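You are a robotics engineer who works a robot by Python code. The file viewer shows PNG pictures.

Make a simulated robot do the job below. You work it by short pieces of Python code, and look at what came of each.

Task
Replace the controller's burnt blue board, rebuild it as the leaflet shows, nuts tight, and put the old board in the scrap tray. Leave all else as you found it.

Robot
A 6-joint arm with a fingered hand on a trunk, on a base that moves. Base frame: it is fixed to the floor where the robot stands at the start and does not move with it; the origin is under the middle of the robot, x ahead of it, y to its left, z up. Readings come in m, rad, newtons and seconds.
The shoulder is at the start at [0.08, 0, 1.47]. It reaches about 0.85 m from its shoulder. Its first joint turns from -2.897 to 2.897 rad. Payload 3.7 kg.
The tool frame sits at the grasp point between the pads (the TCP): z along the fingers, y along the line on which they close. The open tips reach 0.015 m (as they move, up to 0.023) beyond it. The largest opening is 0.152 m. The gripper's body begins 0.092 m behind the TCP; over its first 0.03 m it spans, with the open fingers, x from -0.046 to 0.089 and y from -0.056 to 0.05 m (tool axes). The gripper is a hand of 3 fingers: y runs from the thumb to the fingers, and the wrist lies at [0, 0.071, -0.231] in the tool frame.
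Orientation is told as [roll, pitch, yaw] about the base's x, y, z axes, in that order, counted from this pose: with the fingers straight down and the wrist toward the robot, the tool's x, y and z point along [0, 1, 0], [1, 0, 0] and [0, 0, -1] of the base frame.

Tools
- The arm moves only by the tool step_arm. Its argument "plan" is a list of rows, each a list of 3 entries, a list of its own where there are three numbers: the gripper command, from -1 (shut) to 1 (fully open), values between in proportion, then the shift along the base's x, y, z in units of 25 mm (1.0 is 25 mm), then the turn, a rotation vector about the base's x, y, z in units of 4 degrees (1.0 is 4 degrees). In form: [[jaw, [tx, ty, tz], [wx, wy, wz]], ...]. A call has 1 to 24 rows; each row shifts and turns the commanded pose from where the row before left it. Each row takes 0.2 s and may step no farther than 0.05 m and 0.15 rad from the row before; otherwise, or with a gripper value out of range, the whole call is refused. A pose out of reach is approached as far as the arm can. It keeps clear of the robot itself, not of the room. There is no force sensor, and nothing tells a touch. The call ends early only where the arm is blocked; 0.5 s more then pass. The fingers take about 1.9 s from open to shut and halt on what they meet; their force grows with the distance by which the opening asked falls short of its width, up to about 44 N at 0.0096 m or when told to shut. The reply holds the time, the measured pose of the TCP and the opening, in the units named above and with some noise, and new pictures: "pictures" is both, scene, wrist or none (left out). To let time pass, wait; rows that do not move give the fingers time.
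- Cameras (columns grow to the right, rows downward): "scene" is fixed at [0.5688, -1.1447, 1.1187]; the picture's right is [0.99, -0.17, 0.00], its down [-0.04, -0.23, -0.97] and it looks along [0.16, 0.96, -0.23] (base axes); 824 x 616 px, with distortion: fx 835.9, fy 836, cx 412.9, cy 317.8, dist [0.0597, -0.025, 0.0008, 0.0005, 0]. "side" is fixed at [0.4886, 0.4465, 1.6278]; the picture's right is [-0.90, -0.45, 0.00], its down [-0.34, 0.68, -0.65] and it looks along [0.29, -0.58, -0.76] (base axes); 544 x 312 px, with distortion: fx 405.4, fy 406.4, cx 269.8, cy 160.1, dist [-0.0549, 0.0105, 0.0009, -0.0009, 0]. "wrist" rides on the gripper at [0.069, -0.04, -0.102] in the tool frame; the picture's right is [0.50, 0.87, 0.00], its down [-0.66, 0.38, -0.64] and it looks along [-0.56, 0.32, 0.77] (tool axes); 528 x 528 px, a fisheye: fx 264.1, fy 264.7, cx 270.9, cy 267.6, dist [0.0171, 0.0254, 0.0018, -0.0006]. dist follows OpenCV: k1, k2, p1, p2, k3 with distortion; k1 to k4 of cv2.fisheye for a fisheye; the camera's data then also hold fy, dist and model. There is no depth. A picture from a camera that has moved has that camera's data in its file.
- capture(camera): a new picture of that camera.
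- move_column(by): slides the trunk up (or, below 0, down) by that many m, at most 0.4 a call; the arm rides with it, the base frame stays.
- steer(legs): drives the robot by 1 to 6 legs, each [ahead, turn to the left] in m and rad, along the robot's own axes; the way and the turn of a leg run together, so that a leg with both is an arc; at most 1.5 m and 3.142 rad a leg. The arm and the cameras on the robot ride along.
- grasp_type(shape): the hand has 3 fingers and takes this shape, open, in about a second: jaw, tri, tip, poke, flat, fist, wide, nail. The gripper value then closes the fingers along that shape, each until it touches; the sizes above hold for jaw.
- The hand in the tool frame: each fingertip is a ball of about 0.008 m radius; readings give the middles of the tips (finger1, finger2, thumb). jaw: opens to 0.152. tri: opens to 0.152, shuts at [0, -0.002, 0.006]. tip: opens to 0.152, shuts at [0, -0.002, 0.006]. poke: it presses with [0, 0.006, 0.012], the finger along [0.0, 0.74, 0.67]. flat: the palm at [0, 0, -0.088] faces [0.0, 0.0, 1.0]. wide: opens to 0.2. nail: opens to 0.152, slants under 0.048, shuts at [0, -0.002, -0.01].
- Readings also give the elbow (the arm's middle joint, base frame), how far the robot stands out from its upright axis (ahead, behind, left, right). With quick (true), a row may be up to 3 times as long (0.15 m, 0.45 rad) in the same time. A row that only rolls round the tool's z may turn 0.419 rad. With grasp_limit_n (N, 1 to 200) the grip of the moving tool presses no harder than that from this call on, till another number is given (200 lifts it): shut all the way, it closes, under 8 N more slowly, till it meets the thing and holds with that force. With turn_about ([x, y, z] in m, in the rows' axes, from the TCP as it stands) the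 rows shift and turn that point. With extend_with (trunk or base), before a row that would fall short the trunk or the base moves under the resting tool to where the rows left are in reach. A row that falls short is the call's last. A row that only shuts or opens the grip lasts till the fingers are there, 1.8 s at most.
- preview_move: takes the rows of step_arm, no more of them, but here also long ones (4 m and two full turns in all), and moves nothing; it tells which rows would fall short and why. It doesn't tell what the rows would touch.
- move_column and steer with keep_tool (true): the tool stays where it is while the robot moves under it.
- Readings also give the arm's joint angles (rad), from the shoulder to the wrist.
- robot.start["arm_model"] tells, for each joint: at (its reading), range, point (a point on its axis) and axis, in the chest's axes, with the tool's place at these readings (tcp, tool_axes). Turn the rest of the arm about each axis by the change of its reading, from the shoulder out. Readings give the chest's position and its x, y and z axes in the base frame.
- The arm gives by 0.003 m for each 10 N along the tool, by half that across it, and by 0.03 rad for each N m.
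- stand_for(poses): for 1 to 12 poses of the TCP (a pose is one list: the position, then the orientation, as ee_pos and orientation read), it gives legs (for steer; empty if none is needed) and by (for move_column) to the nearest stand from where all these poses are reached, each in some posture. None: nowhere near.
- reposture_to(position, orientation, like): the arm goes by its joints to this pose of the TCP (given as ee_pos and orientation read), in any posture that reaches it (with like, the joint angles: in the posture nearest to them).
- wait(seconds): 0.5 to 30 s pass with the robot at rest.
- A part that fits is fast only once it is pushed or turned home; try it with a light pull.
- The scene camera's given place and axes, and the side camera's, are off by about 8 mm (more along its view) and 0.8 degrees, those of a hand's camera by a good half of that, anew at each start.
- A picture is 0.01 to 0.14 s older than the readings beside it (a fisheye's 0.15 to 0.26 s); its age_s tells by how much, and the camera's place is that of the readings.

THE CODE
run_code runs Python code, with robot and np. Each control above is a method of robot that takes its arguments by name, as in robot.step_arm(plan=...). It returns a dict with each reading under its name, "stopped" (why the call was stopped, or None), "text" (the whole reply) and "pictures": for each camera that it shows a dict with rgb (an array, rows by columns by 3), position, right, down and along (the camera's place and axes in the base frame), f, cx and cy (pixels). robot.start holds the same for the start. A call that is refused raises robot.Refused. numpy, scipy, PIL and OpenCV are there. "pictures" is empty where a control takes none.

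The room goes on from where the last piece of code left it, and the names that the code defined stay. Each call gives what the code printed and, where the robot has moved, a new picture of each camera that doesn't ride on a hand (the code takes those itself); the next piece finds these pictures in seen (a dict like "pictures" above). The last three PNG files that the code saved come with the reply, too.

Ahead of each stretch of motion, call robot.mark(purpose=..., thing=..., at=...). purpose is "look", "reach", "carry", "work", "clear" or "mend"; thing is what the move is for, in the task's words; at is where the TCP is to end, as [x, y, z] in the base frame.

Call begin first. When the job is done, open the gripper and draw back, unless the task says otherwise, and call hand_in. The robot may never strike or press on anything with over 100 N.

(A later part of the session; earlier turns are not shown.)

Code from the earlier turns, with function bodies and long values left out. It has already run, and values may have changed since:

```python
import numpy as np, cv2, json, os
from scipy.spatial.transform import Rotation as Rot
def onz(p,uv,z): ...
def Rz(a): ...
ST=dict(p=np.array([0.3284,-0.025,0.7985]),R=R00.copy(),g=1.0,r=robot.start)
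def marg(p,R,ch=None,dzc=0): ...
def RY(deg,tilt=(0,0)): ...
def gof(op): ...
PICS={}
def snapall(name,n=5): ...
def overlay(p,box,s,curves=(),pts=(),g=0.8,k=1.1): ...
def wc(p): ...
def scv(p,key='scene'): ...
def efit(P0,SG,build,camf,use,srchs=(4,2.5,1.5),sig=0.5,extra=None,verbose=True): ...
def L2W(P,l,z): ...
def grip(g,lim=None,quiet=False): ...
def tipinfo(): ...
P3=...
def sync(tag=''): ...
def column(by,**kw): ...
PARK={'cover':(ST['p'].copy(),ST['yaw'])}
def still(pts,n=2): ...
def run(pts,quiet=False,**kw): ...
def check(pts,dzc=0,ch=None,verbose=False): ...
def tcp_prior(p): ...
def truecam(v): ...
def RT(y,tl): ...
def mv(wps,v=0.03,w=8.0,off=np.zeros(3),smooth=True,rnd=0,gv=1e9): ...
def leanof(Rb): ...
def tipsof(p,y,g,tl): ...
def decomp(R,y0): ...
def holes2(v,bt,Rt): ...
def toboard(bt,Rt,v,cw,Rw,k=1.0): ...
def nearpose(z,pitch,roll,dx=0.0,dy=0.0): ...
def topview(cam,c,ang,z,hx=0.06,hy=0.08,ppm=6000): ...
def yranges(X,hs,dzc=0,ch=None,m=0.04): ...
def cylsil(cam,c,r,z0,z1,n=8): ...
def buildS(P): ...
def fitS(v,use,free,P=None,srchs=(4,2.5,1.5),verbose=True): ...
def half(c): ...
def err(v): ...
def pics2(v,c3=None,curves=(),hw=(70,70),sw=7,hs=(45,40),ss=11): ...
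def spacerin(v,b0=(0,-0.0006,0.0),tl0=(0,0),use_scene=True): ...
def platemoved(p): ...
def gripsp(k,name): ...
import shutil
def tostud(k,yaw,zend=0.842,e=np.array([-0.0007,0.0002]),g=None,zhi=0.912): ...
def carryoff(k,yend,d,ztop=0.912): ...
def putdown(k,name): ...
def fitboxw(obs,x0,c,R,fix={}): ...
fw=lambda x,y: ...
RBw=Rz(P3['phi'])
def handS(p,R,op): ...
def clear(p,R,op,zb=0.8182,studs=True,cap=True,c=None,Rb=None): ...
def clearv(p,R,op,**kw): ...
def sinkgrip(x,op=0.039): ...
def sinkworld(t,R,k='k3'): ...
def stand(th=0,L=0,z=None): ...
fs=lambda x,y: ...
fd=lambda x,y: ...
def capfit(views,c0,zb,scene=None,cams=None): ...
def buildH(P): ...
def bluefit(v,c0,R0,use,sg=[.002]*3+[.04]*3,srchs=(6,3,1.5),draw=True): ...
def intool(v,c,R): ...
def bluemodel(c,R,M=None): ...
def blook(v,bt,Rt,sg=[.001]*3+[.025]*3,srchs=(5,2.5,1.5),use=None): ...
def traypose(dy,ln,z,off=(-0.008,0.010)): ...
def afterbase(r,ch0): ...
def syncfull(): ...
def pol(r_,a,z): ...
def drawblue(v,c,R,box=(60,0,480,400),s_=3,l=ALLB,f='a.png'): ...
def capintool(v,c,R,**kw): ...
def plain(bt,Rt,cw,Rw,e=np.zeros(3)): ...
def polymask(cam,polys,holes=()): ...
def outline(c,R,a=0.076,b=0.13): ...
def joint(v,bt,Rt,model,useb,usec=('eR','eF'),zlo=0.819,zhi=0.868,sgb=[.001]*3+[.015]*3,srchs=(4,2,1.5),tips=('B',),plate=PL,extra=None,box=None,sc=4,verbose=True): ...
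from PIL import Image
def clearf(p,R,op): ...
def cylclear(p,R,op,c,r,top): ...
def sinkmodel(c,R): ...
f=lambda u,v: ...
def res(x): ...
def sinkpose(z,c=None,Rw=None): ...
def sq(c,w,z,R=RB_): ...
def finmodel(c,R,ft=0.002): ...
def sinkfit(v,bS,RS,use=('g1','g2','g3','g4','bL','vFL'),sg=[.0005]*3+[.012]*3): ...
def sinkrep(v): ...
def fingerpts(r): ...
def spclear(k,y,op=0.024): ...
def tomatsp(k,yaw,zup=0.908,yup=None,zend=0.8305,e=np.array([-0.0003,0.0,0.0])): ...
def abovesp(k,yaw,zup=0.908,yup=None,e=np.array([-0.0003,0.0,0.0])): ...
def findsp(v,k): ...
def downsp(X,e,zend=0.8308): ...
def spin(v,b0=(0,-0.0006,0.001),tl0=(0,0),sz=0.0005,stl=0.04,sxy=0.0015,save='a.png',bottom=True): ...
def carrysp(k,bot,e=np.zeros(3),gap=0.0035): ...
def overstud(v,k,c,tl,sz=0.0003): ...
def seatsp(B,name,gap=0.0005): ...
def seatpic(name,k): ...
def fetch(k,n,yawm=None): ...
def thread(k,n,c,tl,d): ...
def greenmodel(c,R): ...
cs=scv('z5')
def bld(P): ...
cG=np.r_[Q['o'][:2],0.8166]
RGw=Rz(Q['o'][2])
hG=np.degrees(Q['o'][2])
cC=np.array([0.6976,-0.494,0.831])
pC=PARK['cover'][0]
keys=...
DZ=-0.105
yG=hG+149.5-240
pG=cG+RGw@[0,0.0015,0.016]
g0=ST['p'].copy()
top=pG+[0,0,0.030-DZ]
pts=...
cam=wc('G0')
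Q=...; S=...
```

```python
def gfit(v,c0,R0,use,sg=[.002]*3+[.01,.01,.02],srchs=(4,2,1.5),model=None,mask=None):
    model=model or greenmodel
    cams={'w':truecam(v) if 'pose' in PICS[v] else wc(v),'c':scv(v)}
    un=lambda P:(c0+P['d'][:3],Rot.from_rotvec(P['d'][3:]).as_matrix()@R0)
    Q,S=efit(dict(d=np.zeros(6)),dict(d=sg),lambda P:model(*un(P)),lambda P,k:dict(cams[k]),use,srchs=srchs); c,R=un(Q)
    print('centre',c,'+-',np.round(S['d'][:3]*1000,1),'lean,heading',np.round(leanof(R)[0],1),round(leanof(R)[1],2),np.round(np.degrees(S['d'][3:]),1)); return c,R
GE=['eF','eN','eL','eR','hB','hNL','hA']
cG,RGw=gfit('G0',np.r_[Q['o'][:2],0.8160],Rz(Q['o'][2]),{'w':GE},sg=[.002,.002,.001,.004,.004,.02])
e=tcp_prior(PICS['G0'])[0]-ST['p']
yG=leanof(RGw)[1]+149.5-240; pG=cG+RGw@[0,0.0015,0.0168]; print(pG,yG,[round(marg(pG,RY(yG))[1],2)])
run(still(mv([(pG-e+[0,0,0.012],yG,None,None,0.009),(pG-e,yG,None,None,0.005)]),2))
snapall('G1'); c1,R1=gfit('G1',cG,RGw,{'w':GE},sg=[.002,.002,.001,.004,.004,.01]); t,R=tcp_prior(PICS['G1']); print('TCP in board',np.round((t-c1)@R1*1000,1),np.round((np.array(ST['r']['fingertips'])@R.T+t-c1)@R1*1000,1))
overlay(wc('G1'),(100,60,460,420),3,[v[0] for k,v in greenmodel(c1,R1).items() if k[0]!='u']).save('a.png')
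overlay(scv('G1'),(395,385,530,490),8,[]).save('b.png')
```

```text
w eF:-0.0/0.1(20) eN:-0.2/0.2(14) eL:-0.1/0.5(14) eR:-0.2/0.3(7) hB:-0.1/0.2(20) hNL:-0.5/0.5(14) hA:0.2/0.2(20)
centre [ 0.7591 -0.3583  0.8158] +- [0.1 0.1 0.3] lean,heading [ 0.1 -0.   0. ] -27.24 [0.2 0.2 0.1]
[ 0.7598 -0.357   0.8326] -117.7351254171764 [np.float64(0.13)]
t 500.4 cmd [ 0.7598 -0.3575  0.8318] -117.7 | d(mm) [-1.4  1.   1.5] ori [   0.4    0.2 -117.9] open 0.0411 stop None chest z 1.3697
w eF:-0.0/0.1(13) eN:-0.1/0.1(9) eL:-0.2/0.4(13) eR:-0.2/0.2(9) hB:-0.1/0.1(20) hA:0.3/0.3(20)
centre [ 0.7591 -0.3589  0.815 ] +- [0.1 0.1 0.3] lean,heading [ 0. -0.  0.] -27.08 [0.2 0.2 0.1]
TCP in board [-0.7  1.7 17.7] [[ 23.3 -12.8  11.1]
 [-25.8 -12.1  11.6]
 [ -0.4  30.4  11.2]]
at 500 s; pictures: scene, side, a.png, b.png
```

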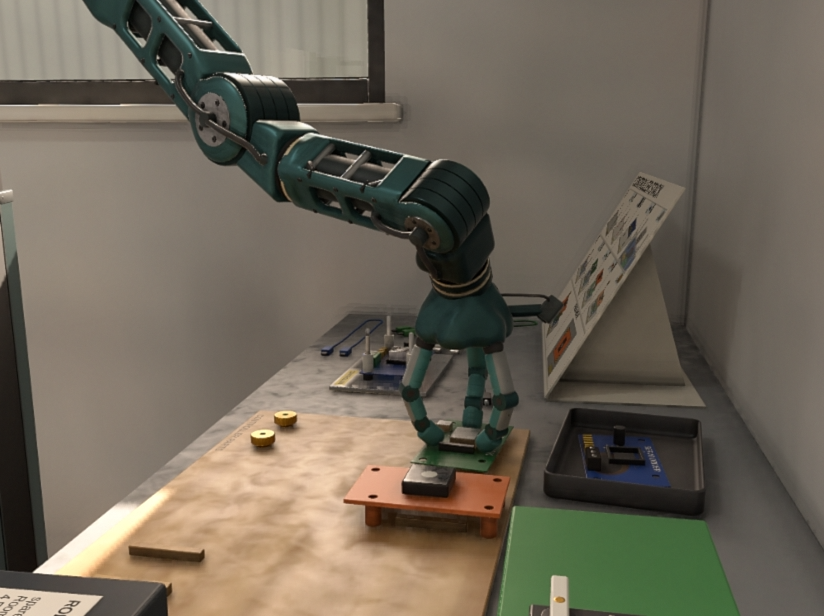

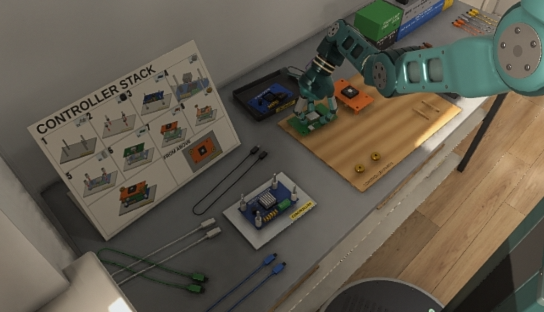

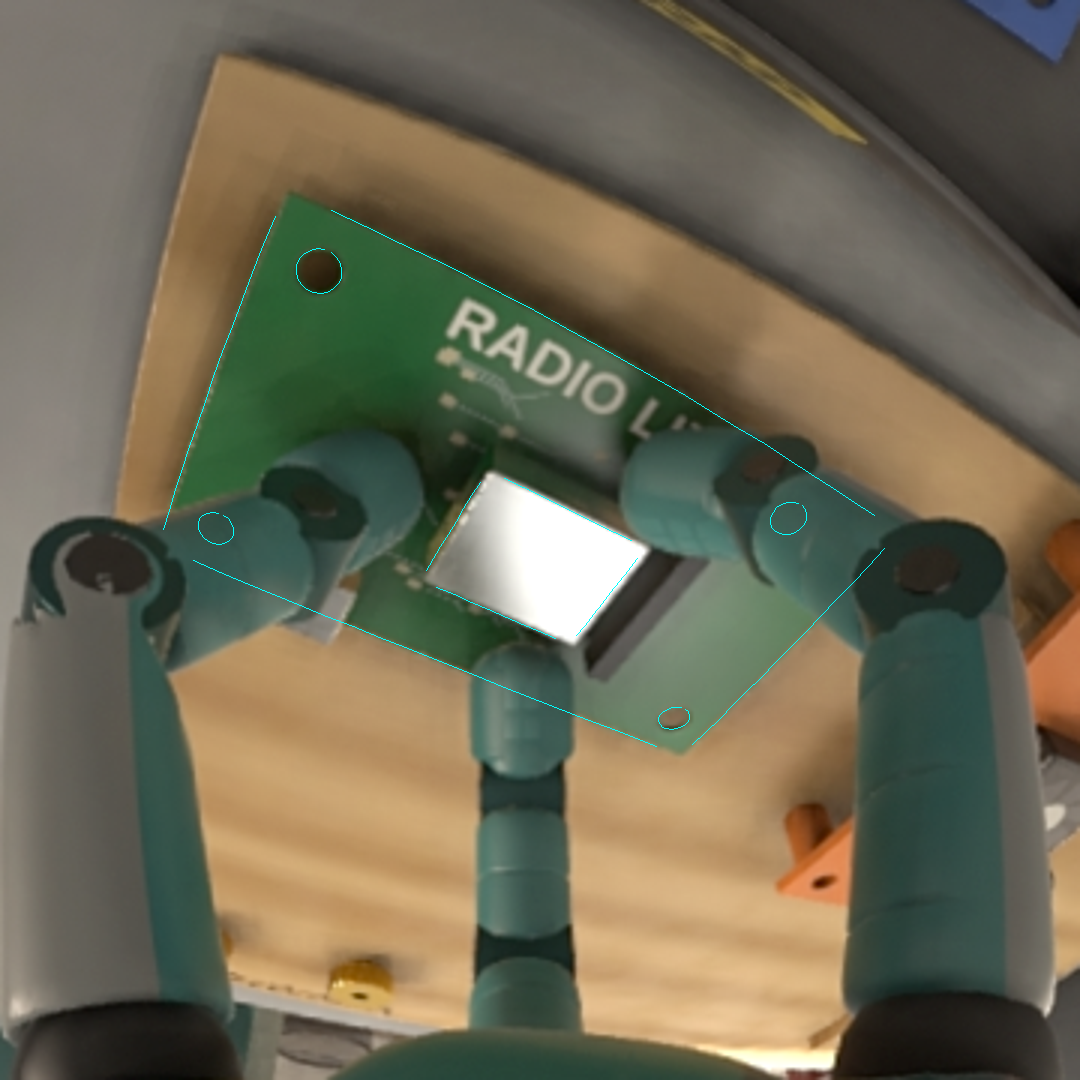

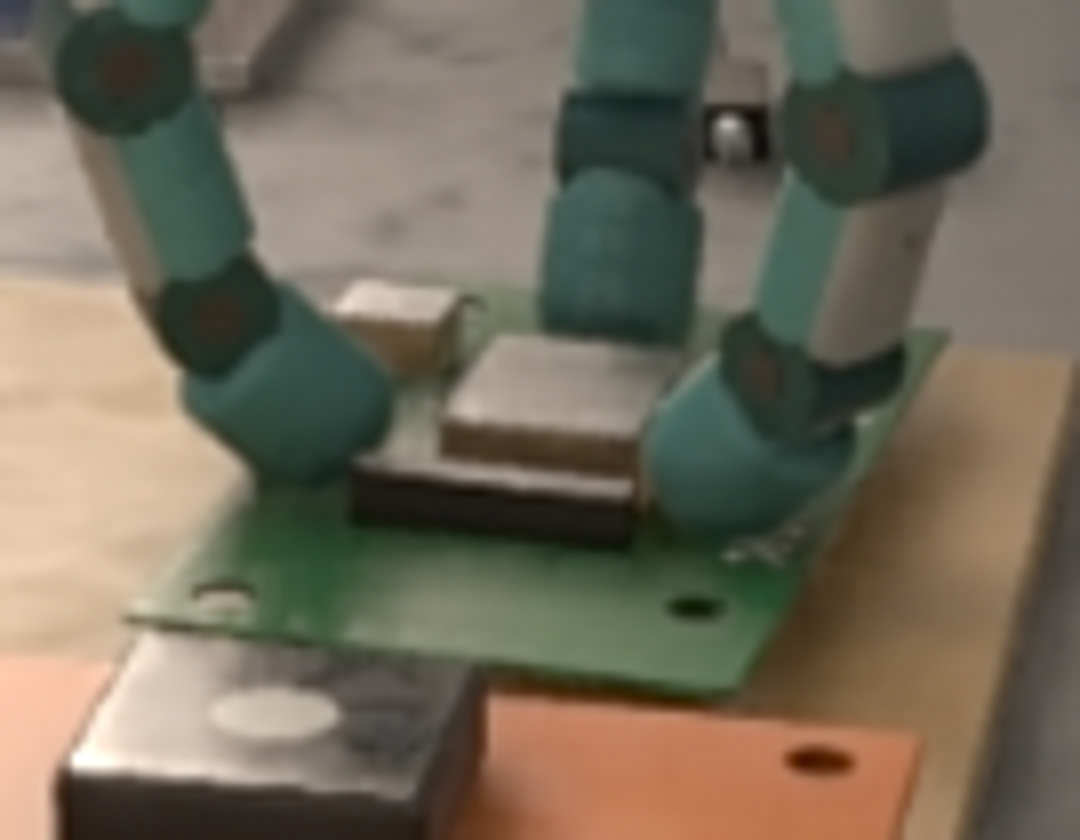

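```python
p=ST['p']+R1@[0.0007,-0.0001,-0.0016]
run([(p,ST['yaw'],ST['g'],ST['tilt'])]*2,quiet=True)
grip(gof(0.027),9,quiet=True); tipinfo(); sync('grip')
snapall('G2'); c2,R2=gfit('G2',c1,R1,{'w':GE},sg=[.002,.002,.001,.01,.01,.02]); t,R=tcp_prior(PICS['G2']); print('TCP in board',np.round((t-c2)@R2*1000,1),np.round((np.array(ST['r']['fingertips'])@R.T+t-c2)@R2*1000,1))
bt,Rt=R.T@(c2-t),R.T@R2
robot.mark(purpose='carry',thing='green board',at=[0.738,-0.041,0.860])
run(still(mv([(ST['p']+[0,0,0.004],None,None,None,0.003),(ST['p']+[0,0,0.028],None,None,None,0.007)]),2))
snapall('G3'); t,R=tcp_prior(PICS['G3']); c3,R3=gfit('G3',t+R@bt,R@Rt,{'w':GE,'c':['eF','eR','eN','hA','hFR']},sg=[.002,.002,.0015,.03,.03,.02]); print('TCP in board',np.round((t-c3)@R3*1000,1)); tipinfo()
B=greenmodel(c3,R3); overlay(wc('G3'),(100,60,460,420),3,[v[0] for k,v in B.items() if k[0]!='u']).save('a.png')
overlay(scv('G3'),(395,365,530,470),8,[v[0] for k,v in B.items() if k[0] in 'eh']).save('b.png')
```

```text
tips [[21.4, 12.5, 6.8], [-21.2, 12.5, 5.8], [-0.4, -22.8, 6.4]] centre [0.1 1.3] r 24.1
w eF:0.0/0.1(13) eN:0.0/0.1(9) eL:-0.8/0.8(13) eR:-0.2/0.2(9) hB:-0.0/0.1(20) hA:0.2/0.4(20)
centre [ 0.7598 -0.3593  0.8142] +- [0.2 0.2 0.4] lean,heading [-0.1  0.   0. ] -26.92 [0.3 0.4 0.2]
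TCP in board [ 0.6  1.6 17.6] [[ 21.8 -11.2  10.9]
 [-20.8 -10.5  11.7]
 [  0.6  24.4  11.3]]
t 503.4 cmd [ 0.7604 -0.358   0.8582] -117.7 | d(mm) [-1.2  0.3 -0.3] ori [   0.3    0.2 -118. ] open 0.0315 stop None chest z 1.3706
w eF:0.1/0.3(14) eN:0.1/0.3(10) eL:-0.4/0.4(14) eR:-0.1/0.1(8) hB:-0.3/0.3(20) hNL:0.0/0.0(1) hA:-1.1/1.1(20)
c eF:-0.3/0.4(20) eR:-0.4/0.5(14) eN:1.0/1.0(17) hA:0.3/0.4(20) hFR:-0.3/0.5(16)
centre [ 0.7574 -0.3583  0.8414] +- [0.1 0.2 0.4] lean,heading [ 0.1 -0.4  0. ] -27.43 [0.3 0.3 0.2]
TCP in board [ 1.8  2.  16.8]
tips [[19.6, 11.0, 4.5], [-18.5, 10.9, 5.0], [0.2, -21.4, 5.1]] centre [0.6 0.4] r 21.8
at 503 s; pictures: scene, side, a.png, b.png
```

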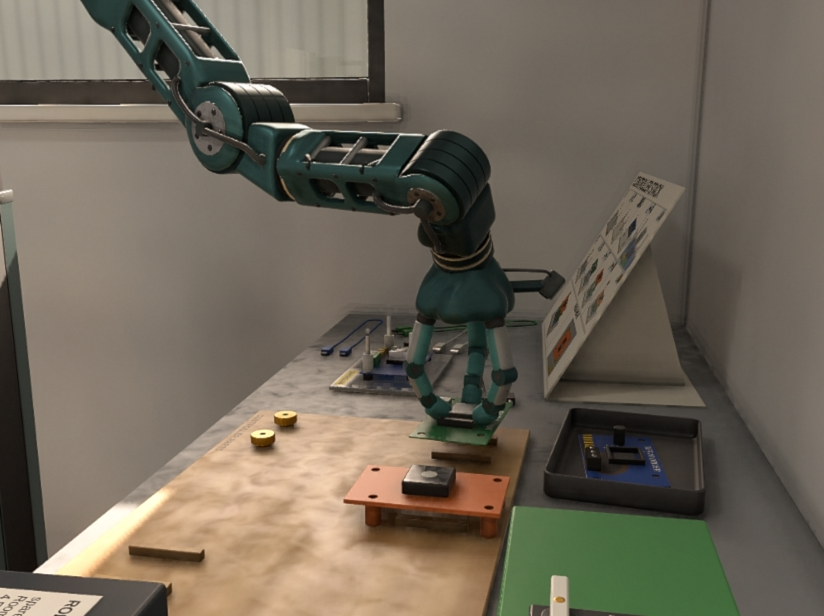

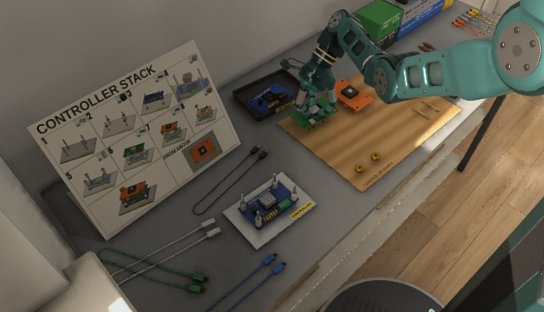

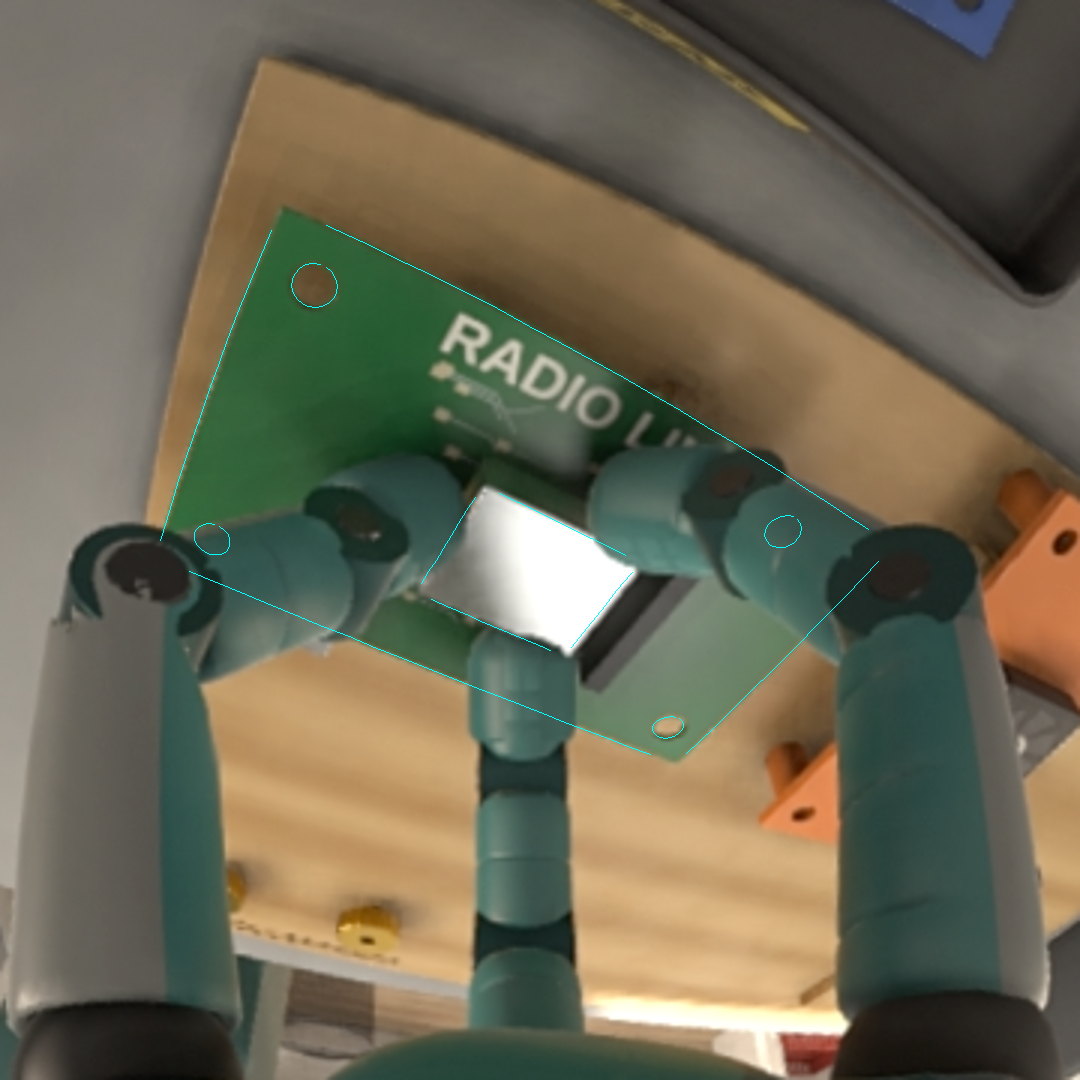

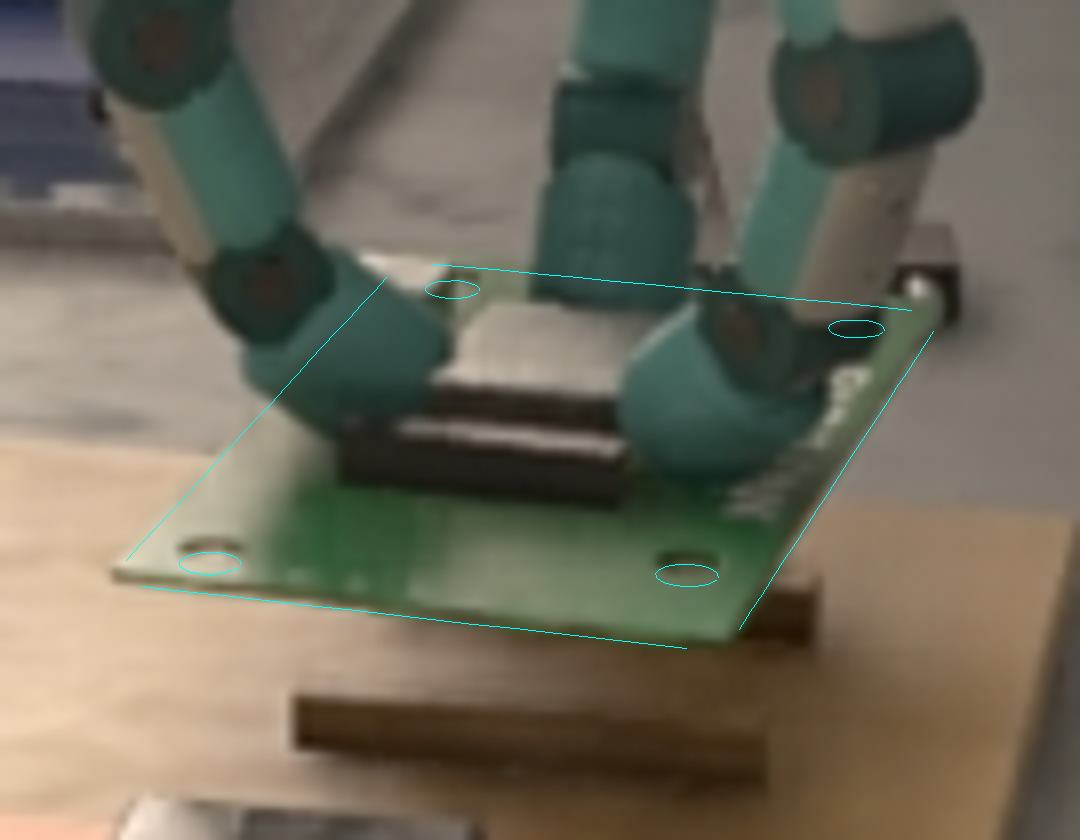

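```python
c3,R3=gfit('G3',c3,R3,{'w':GE},sg=[.002,.002,.0015,.02,.02,.02]); t,R=tcp_prior(PICS['G3']); bt,Rt=R.T@(c3-t),R.T@R3; print(bt)
p,y,l=plain(bt,Rt,L2W(P3,[0,0],0.8835),RBw,e=np.array([0.0003,0.0002,0.0008])); print(p,y,l)
p1=ST['p']
pts=mv([(np.r_[(p1*0.85+p*0.15)[:2],0.895],None,None,None,0.022),(np.r_[(p1*0.55+p*0.45)[:2],0.912],(ST['yaw']+y)/2,None,l*0.5,0.028),(np.r_[p[:2]-[0,0.012],0.912],y,None,l,0.028),(p,y,None,l,0.008)],rnd=0.7)
print(len(pts),check(pts))
run(still(pts,3)); sync()
snapall('G4')
bt,Rt,o=joint('G4',bt,Rt,greenmodel,['eF','eN','eL','eR','hB','hA'],usec=('eR','eF','hA','hFR'),zlo=0.845,box=(120,80,450,350),sc=4)
```

```text
w eF:-0.0/0.3(14) eN:0.2/0.3(10) eL:-0.3/0.3(14) eR:0.0/0.0(8) hB:-0.3/0.3(20) hNL:0.0/0.0(1) hA:-0.9/0.9(20)
centre [ 0.7574 -0.3583  0.841 ] +- [0.2 0.2 0.5] lean,heading [ 0.2  0.2 -0. ] -27.24 [0.4 0.6 0.2]
[-0.0019  0.002   0.0173]
[ 0.7391 -0.0414  0.9   ] -113.25235823990752 [-0.1479 -0.4549  0.    ]
16 0.032
t 507.3 cmd [ 0.7391 -0.0414  0.9   ] -113.3 | d(mm) [-0.9  1.  -1.6] ori [   1.     0.2 -113.4] open 0.0315 stop None chest z 1.3706
sync  [-0.7  0.4 -0.3]
env _pF:-0.0/0.1(20) _pR:-0.1/0.1(4) _pN:-0.3/0.3(1) _pL:0.1/0.1(14) _tipB:0.1/0.3(6)
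w eF:0.3/0.4(14) eN:-0.1/0.1(8) eL:-0.0/0.2(14) eR:0.1/0.2(8) hB:-0.0/0.3(20) hA:-0.6/0.6(20)
c eR:0.0/0.3(14) eF:0.0/0.3(19) hA:-0.1/0.2(19) hFR:-0.6/0.7(20)
G4 true-cmd [ 0.6 -0.2  0.6] +- [0.2 0.3 0.3] | pitch 0.1 roll 0.1 | moved in hand [ 0.2 -0.  -0.3] [ 0.1 -0.3  0. ]
A[-0.2, -0.0, 883.1] B[0.2, -0.2, 883.3] NL[0.2, -0.0, 883.2] FR[-0.2, -0.2, 883.2] | shift mm [-0.02 -0.12] yaw -0.23
at 507 s; pictures: scene, side, a.png, b.png
```

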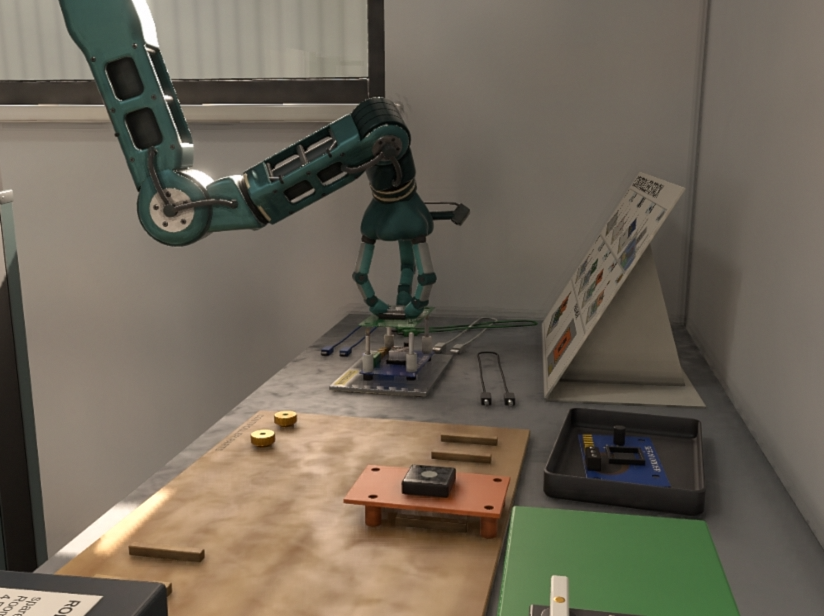

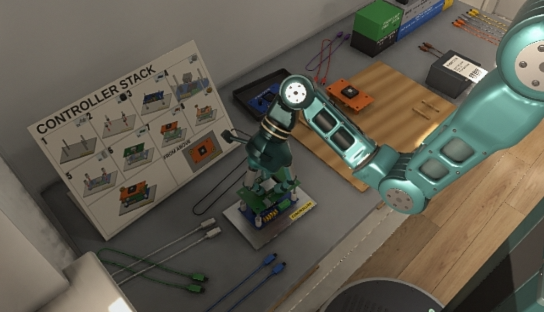

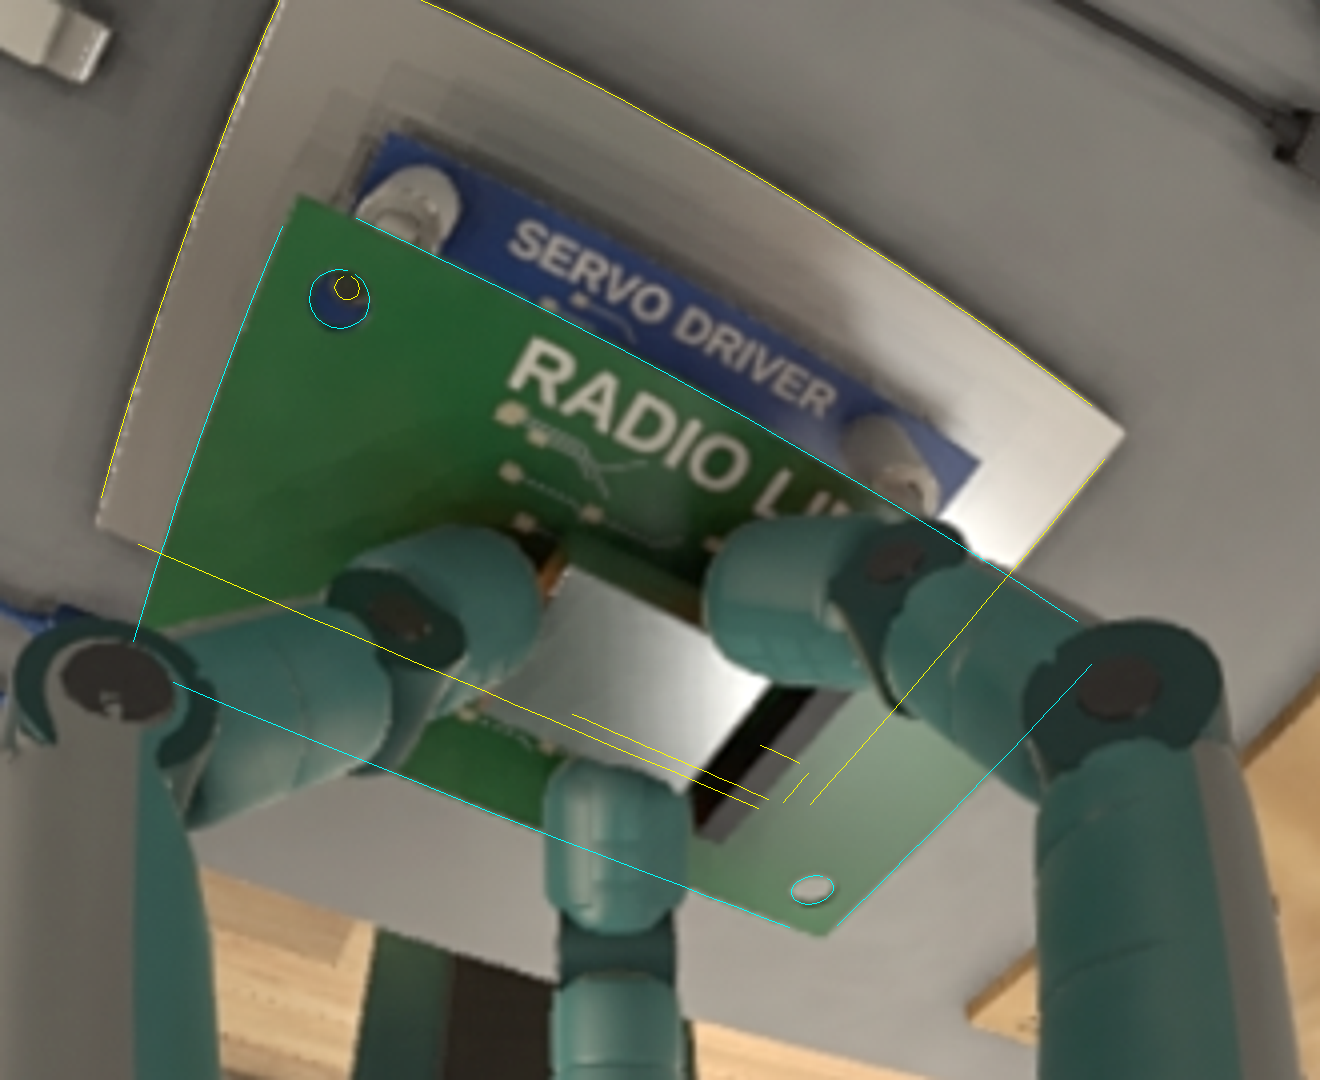

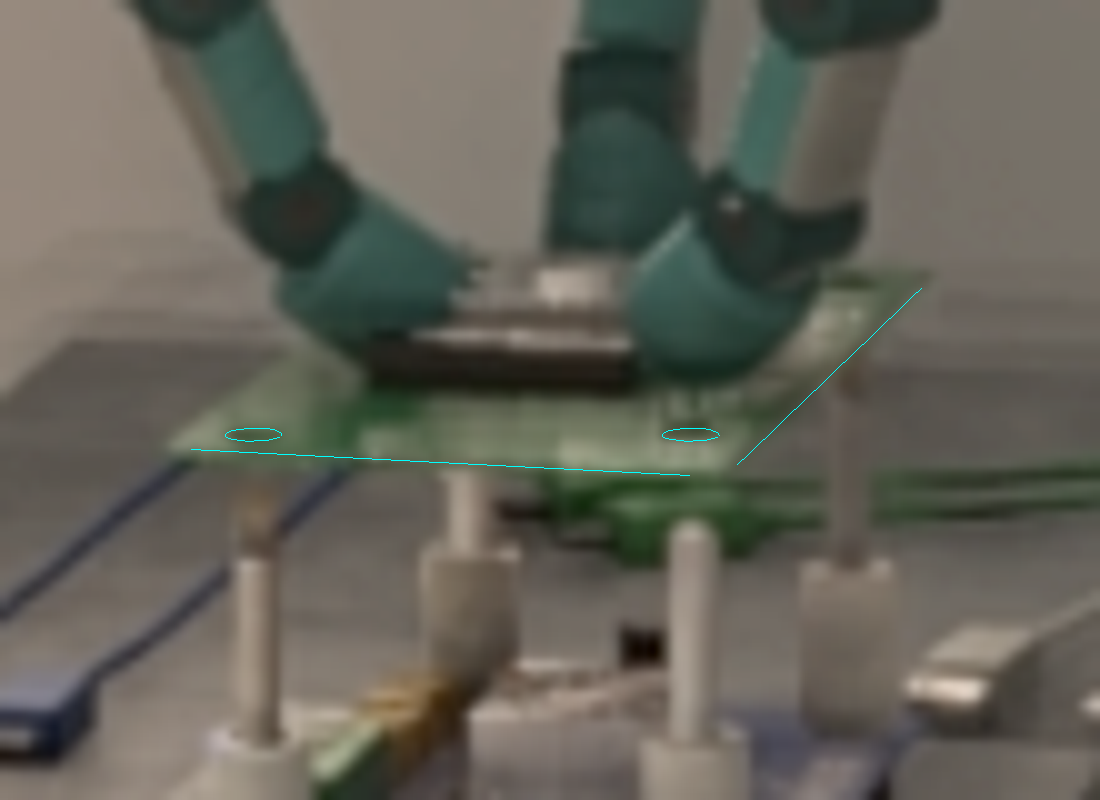

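```python
GB=['eF','eN','eL','eR','hB','hA']
def gj(v,**kw):
    snapall(v); return joint(v,bt,Rt,greenmodel,GB,usec=('eR','eF','hA','hFR'),zlo=0.845,box=(120,80,450,350),sc=4,**kw)
p,y,l=toboard(bt,Rt,'G4',L2W(P3,[0,0],0.8762),RBw); print(p-ST['p'],y,l)
run(still(mv([(p,y,None,l,0.0022)],smooth=False),2))
bt,Rt,o=gj('G5')
```

```text
[ 0.0001  0.0001 -0.007 ] -113.02607402148239 [-0.1811 -0.3623  0.    ]
t 509.0 cmd [ 0.7385 -0.0408  0.8926] -113.0 | d(mm) [-0.1 -0.6 -0.1] ori [   1.     0.2 -112.9] open 0.0315 stop None chest z 1.3706
env _pF:-0.1/0.1(20) _pR:0.1/0.1(4) _pN:-0.2/0.2(1) _pL:-0.0/0.1(14) _tipB:0.4/0.4(7)
w eF:0.2/0.2(13) eN:0.1/0.1(8) eL:-0.2/0.2(14) eR:0.3/0.3(8) hB:0.2/0.3(20) hA:-0.2/0.6(16)
c eR:-0.3/0.3(14) eF:-0.5/0.5(20) hA:0.3/0.6(19) hFR:-0.4/0.5(20)
G5 true-cmd [ 0.  -0.7  0.9] +- [0.2 0.3 0.3] | pitch 0.7 roll 0.5 | moved in hand [ 0.1  0.1 -0.3] [0.3 0.5 0.2]
A[-0.2, -0.8, 876.0] B[-0.3, -0.7, 877.7] NL[-0.3, -0.8, 877.1] FR[-0.2, -0.7, 876.8] | shift mm [-0.26 -0.74] yaw 0.06
at 509 s; pictures: scene, side, a.png, b.png
```

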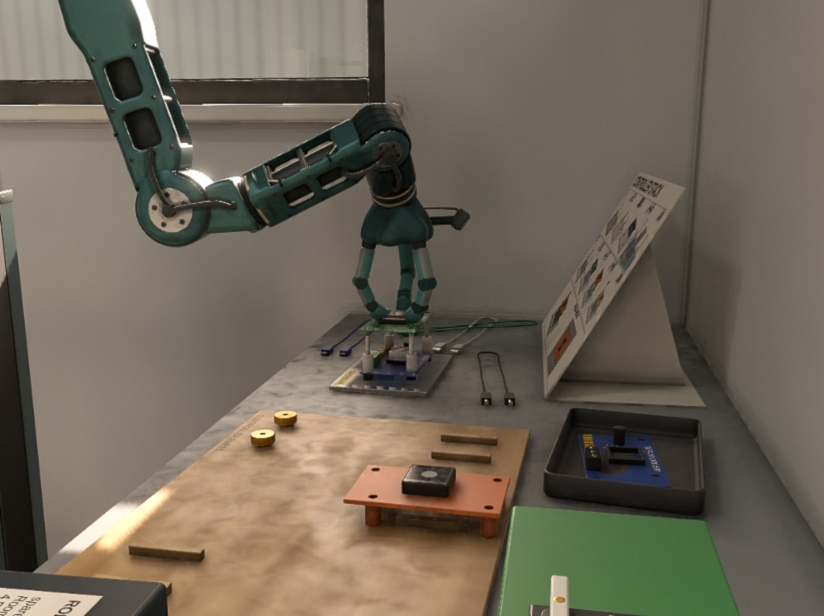

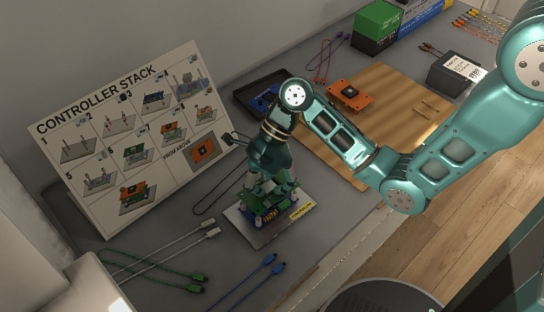

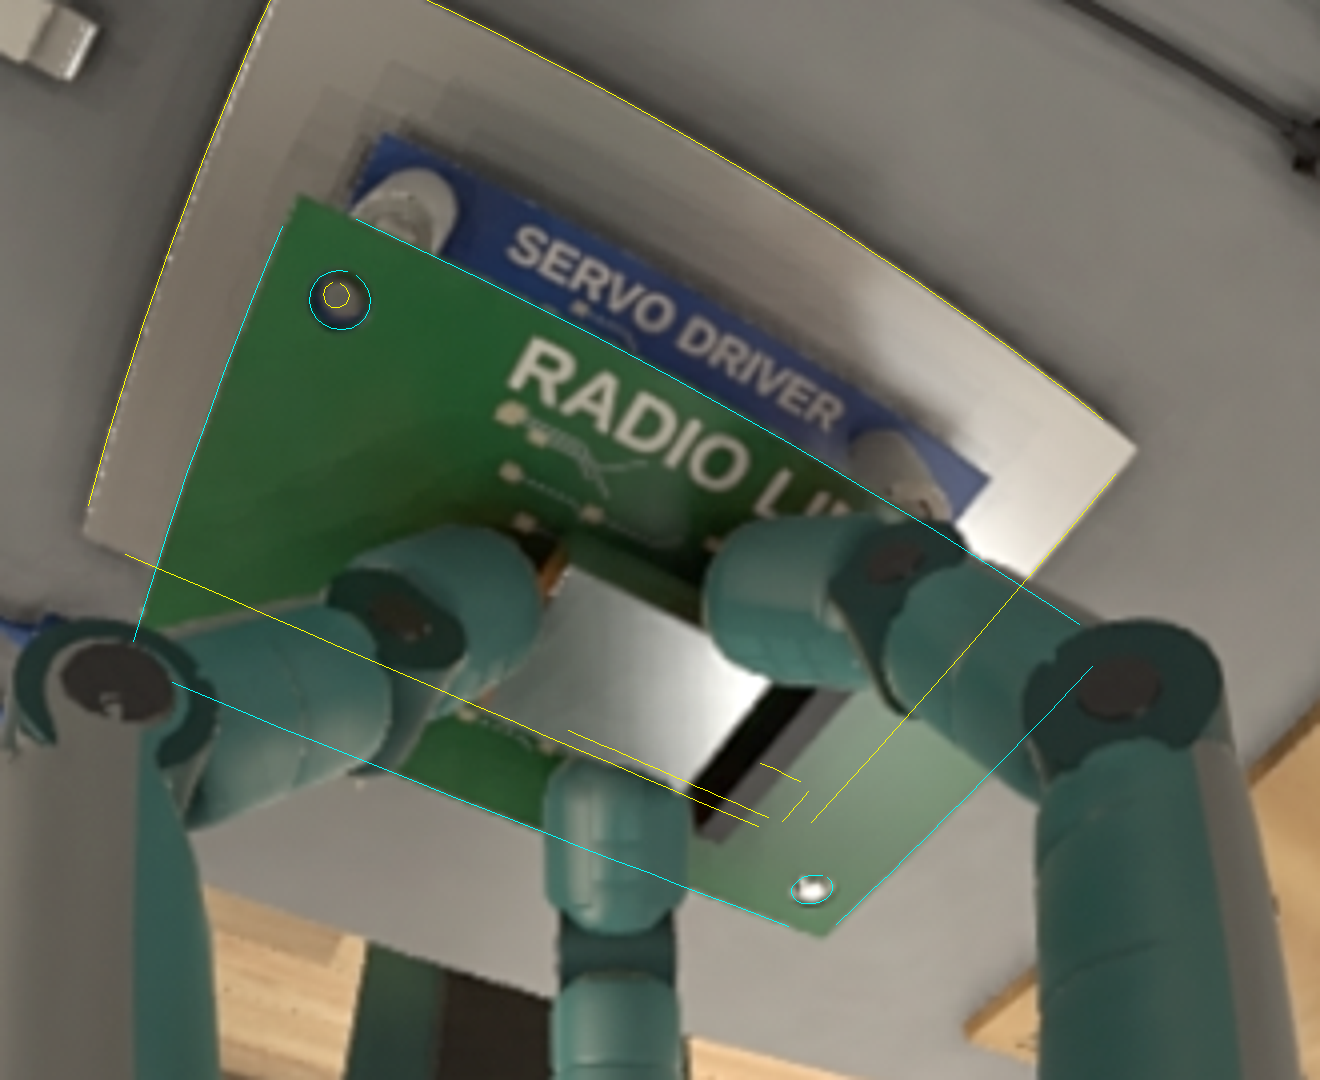

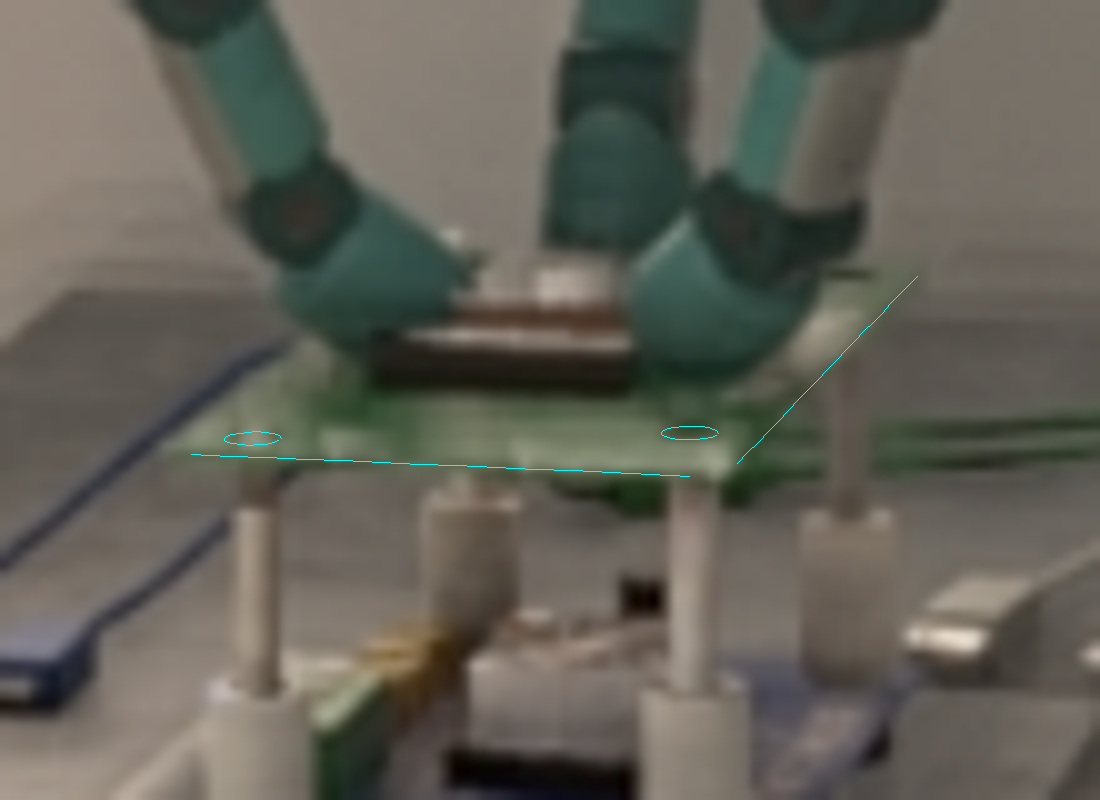

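```python
p0=ST['p']+RBw@[0.0002,0.0005,0]
run(still(mv([(p0+[0,0,-0.001],None,None,None,0.002),(p0+[0,0,-0.008],None,None,None,0.0022),(p0+[0,0,-0.014],None,None,None,0.003)],smooth=False),2))
bt,Rt,o=gj('G6',zhi=0.858)
```

```text
t 511.1 cmd [ 0.7389 -0.0405  0.8786] -113.0 | d(mm) [-0.6 -0.5  1. ] ori [   1.     0.2 -112.9] open 0.0308 stop None chest z 1.3706
env _pF:-0.0/0.1(20) _pR:1.2/1.2(1) _pN:-1.5/1.5(1) _pL:0.0/0.1(14)
w eF:0.2/0.5(13) eN:0.1/0.1(8) eL:-0.0/0.1(14) eR:-0.0/0.1(8) hB:-0.2/0.5(15) hA:-0.1/0.3(18)
c eR:-0.4/0.6(14) eF:0.0/0.3(14) hA:0.4/0.6(19) hFR:-0.4/0.4(20)
G6 true-cmd [ 0.2  0.4 -1.1] +- [0.2 0.4 0.4] | pitch 0.5 roll 0.1 | moved in hand [ 0.4  0.3 -0.5] [-0.4 -0.1  0.2]
A[-0.1, 0.6, 861.0] B[0.1, 0.5, 861.7] NL[0.1, 0.6, 861.3] FR[-0.1, 0.5, 861.5] | shift mm [0.02 0.59] yaw -0.12
at 511 s; pictures: scene, side, a.png, b.png
```

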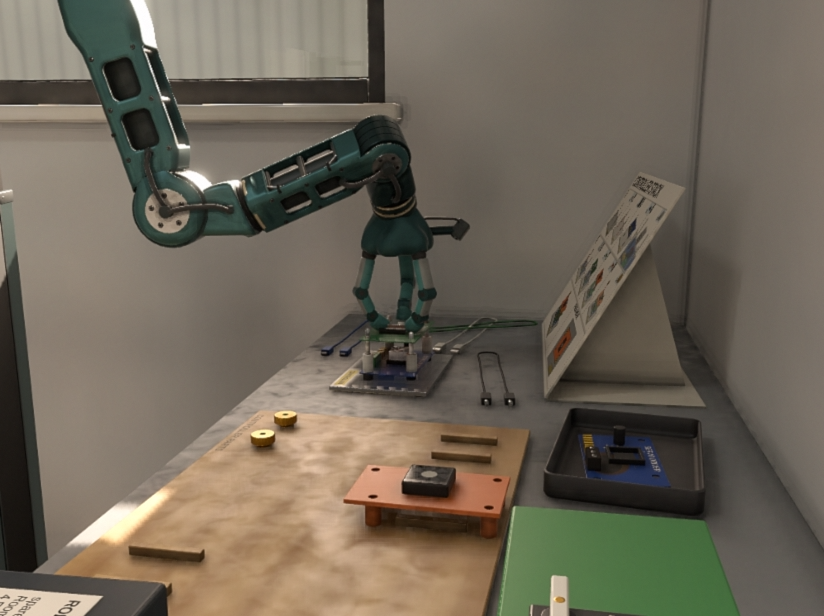

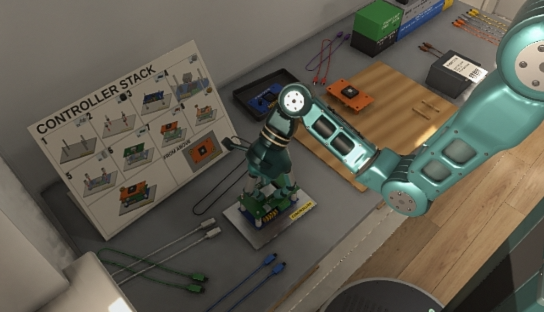

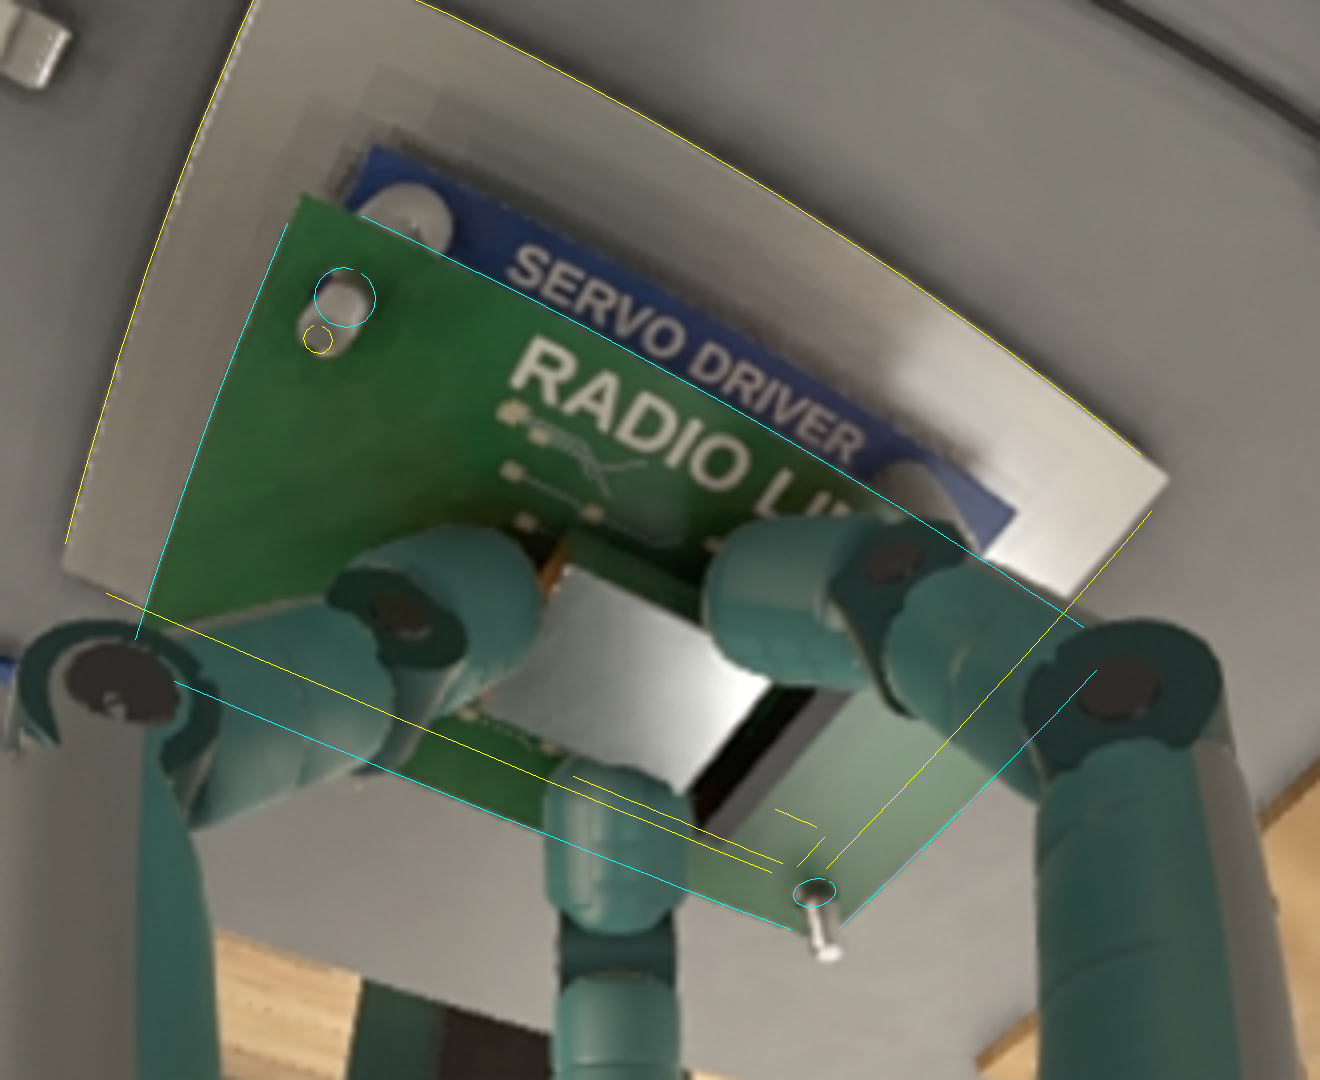

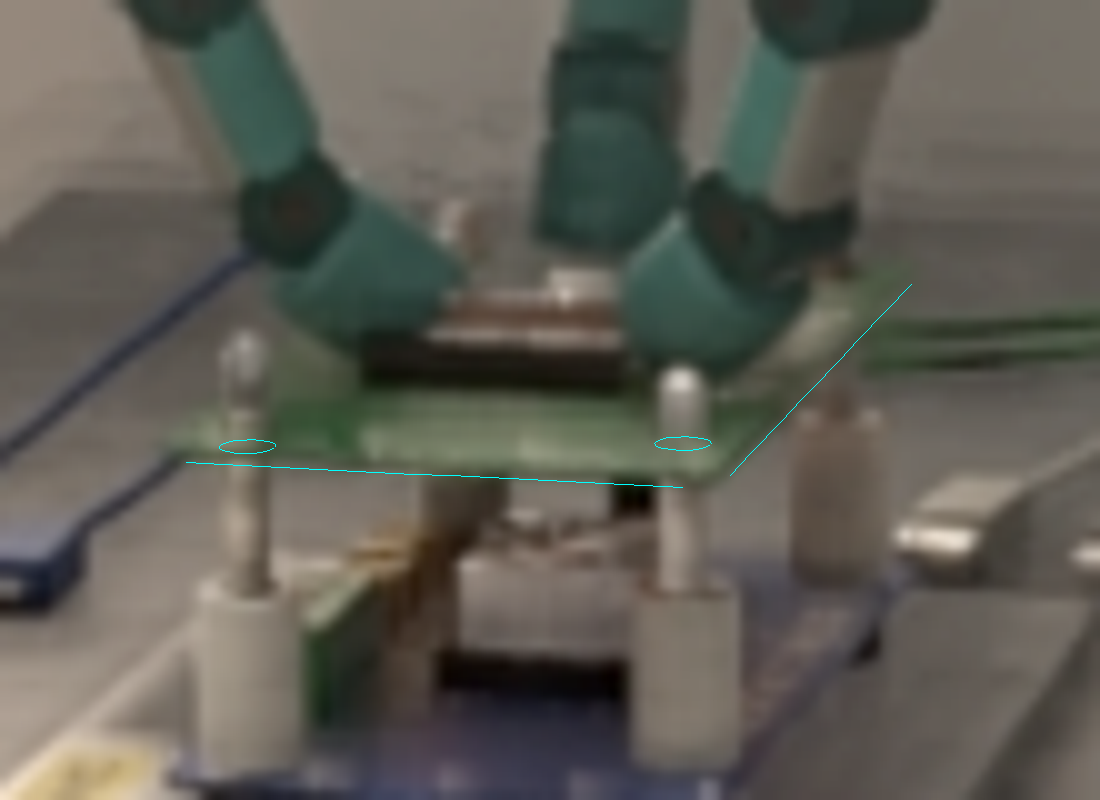

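```python
ims=[]
for v in ('G4','G5','G6'):
    c_=truecam(v); ims.append(overlay(c_,(185,130,230,180),9,[],g=0.7,k=1.3))
W=Image.new('RGB',(405*3,450))
for i,m in enumerate(ims): W.paste(m,(405*i,0))
W.save('a.png')
bt6,Rt6=bt.copy(),Rt.copy()
b_,R_,o=joint('G6',bt,Rt,greenmodel,['eF','eN','eL','eR'],usec=None or ('eF',),zlo=0.865,zhi=0.868,box=(170,110,260,200),sc=10,tips=('B','A'))
shutil.copy('a.png','b.png'); W.save('a.png')
```

```text
env _pF:0.0/0.1(20) _pR:-0.1/0.1(3) _pN:-0.2/0.2(1) _pL:0.0/0.1(14) _tipA:-0.4/0.5(6) _stB:-0.1/0.1(9)
w eF:-0.0/0.4(14) eN:0.0/0.1(8) eL:0.0/0.1(14) eR:0.1/0.1(8)
c eF:0.5/0.6(18)
G6 true-cmd [0.3 0.1 0.9] +- [0.2 0.2 0.3] | pitch -0.2 roll 0.1 | moved in hand [0.1 0.  0.2] [ 0.1 -0.6 -0.1]
A[0.3, 0.2, 863.2] B[0.3, 0.2, 863.2] NL[0.3, 0.2, 863.4] FR[0.3, 0.2, 863.1] | shift mm [0.29 0.21] yaw 0.0
at 511 s; pictures: b.png, a.png
```

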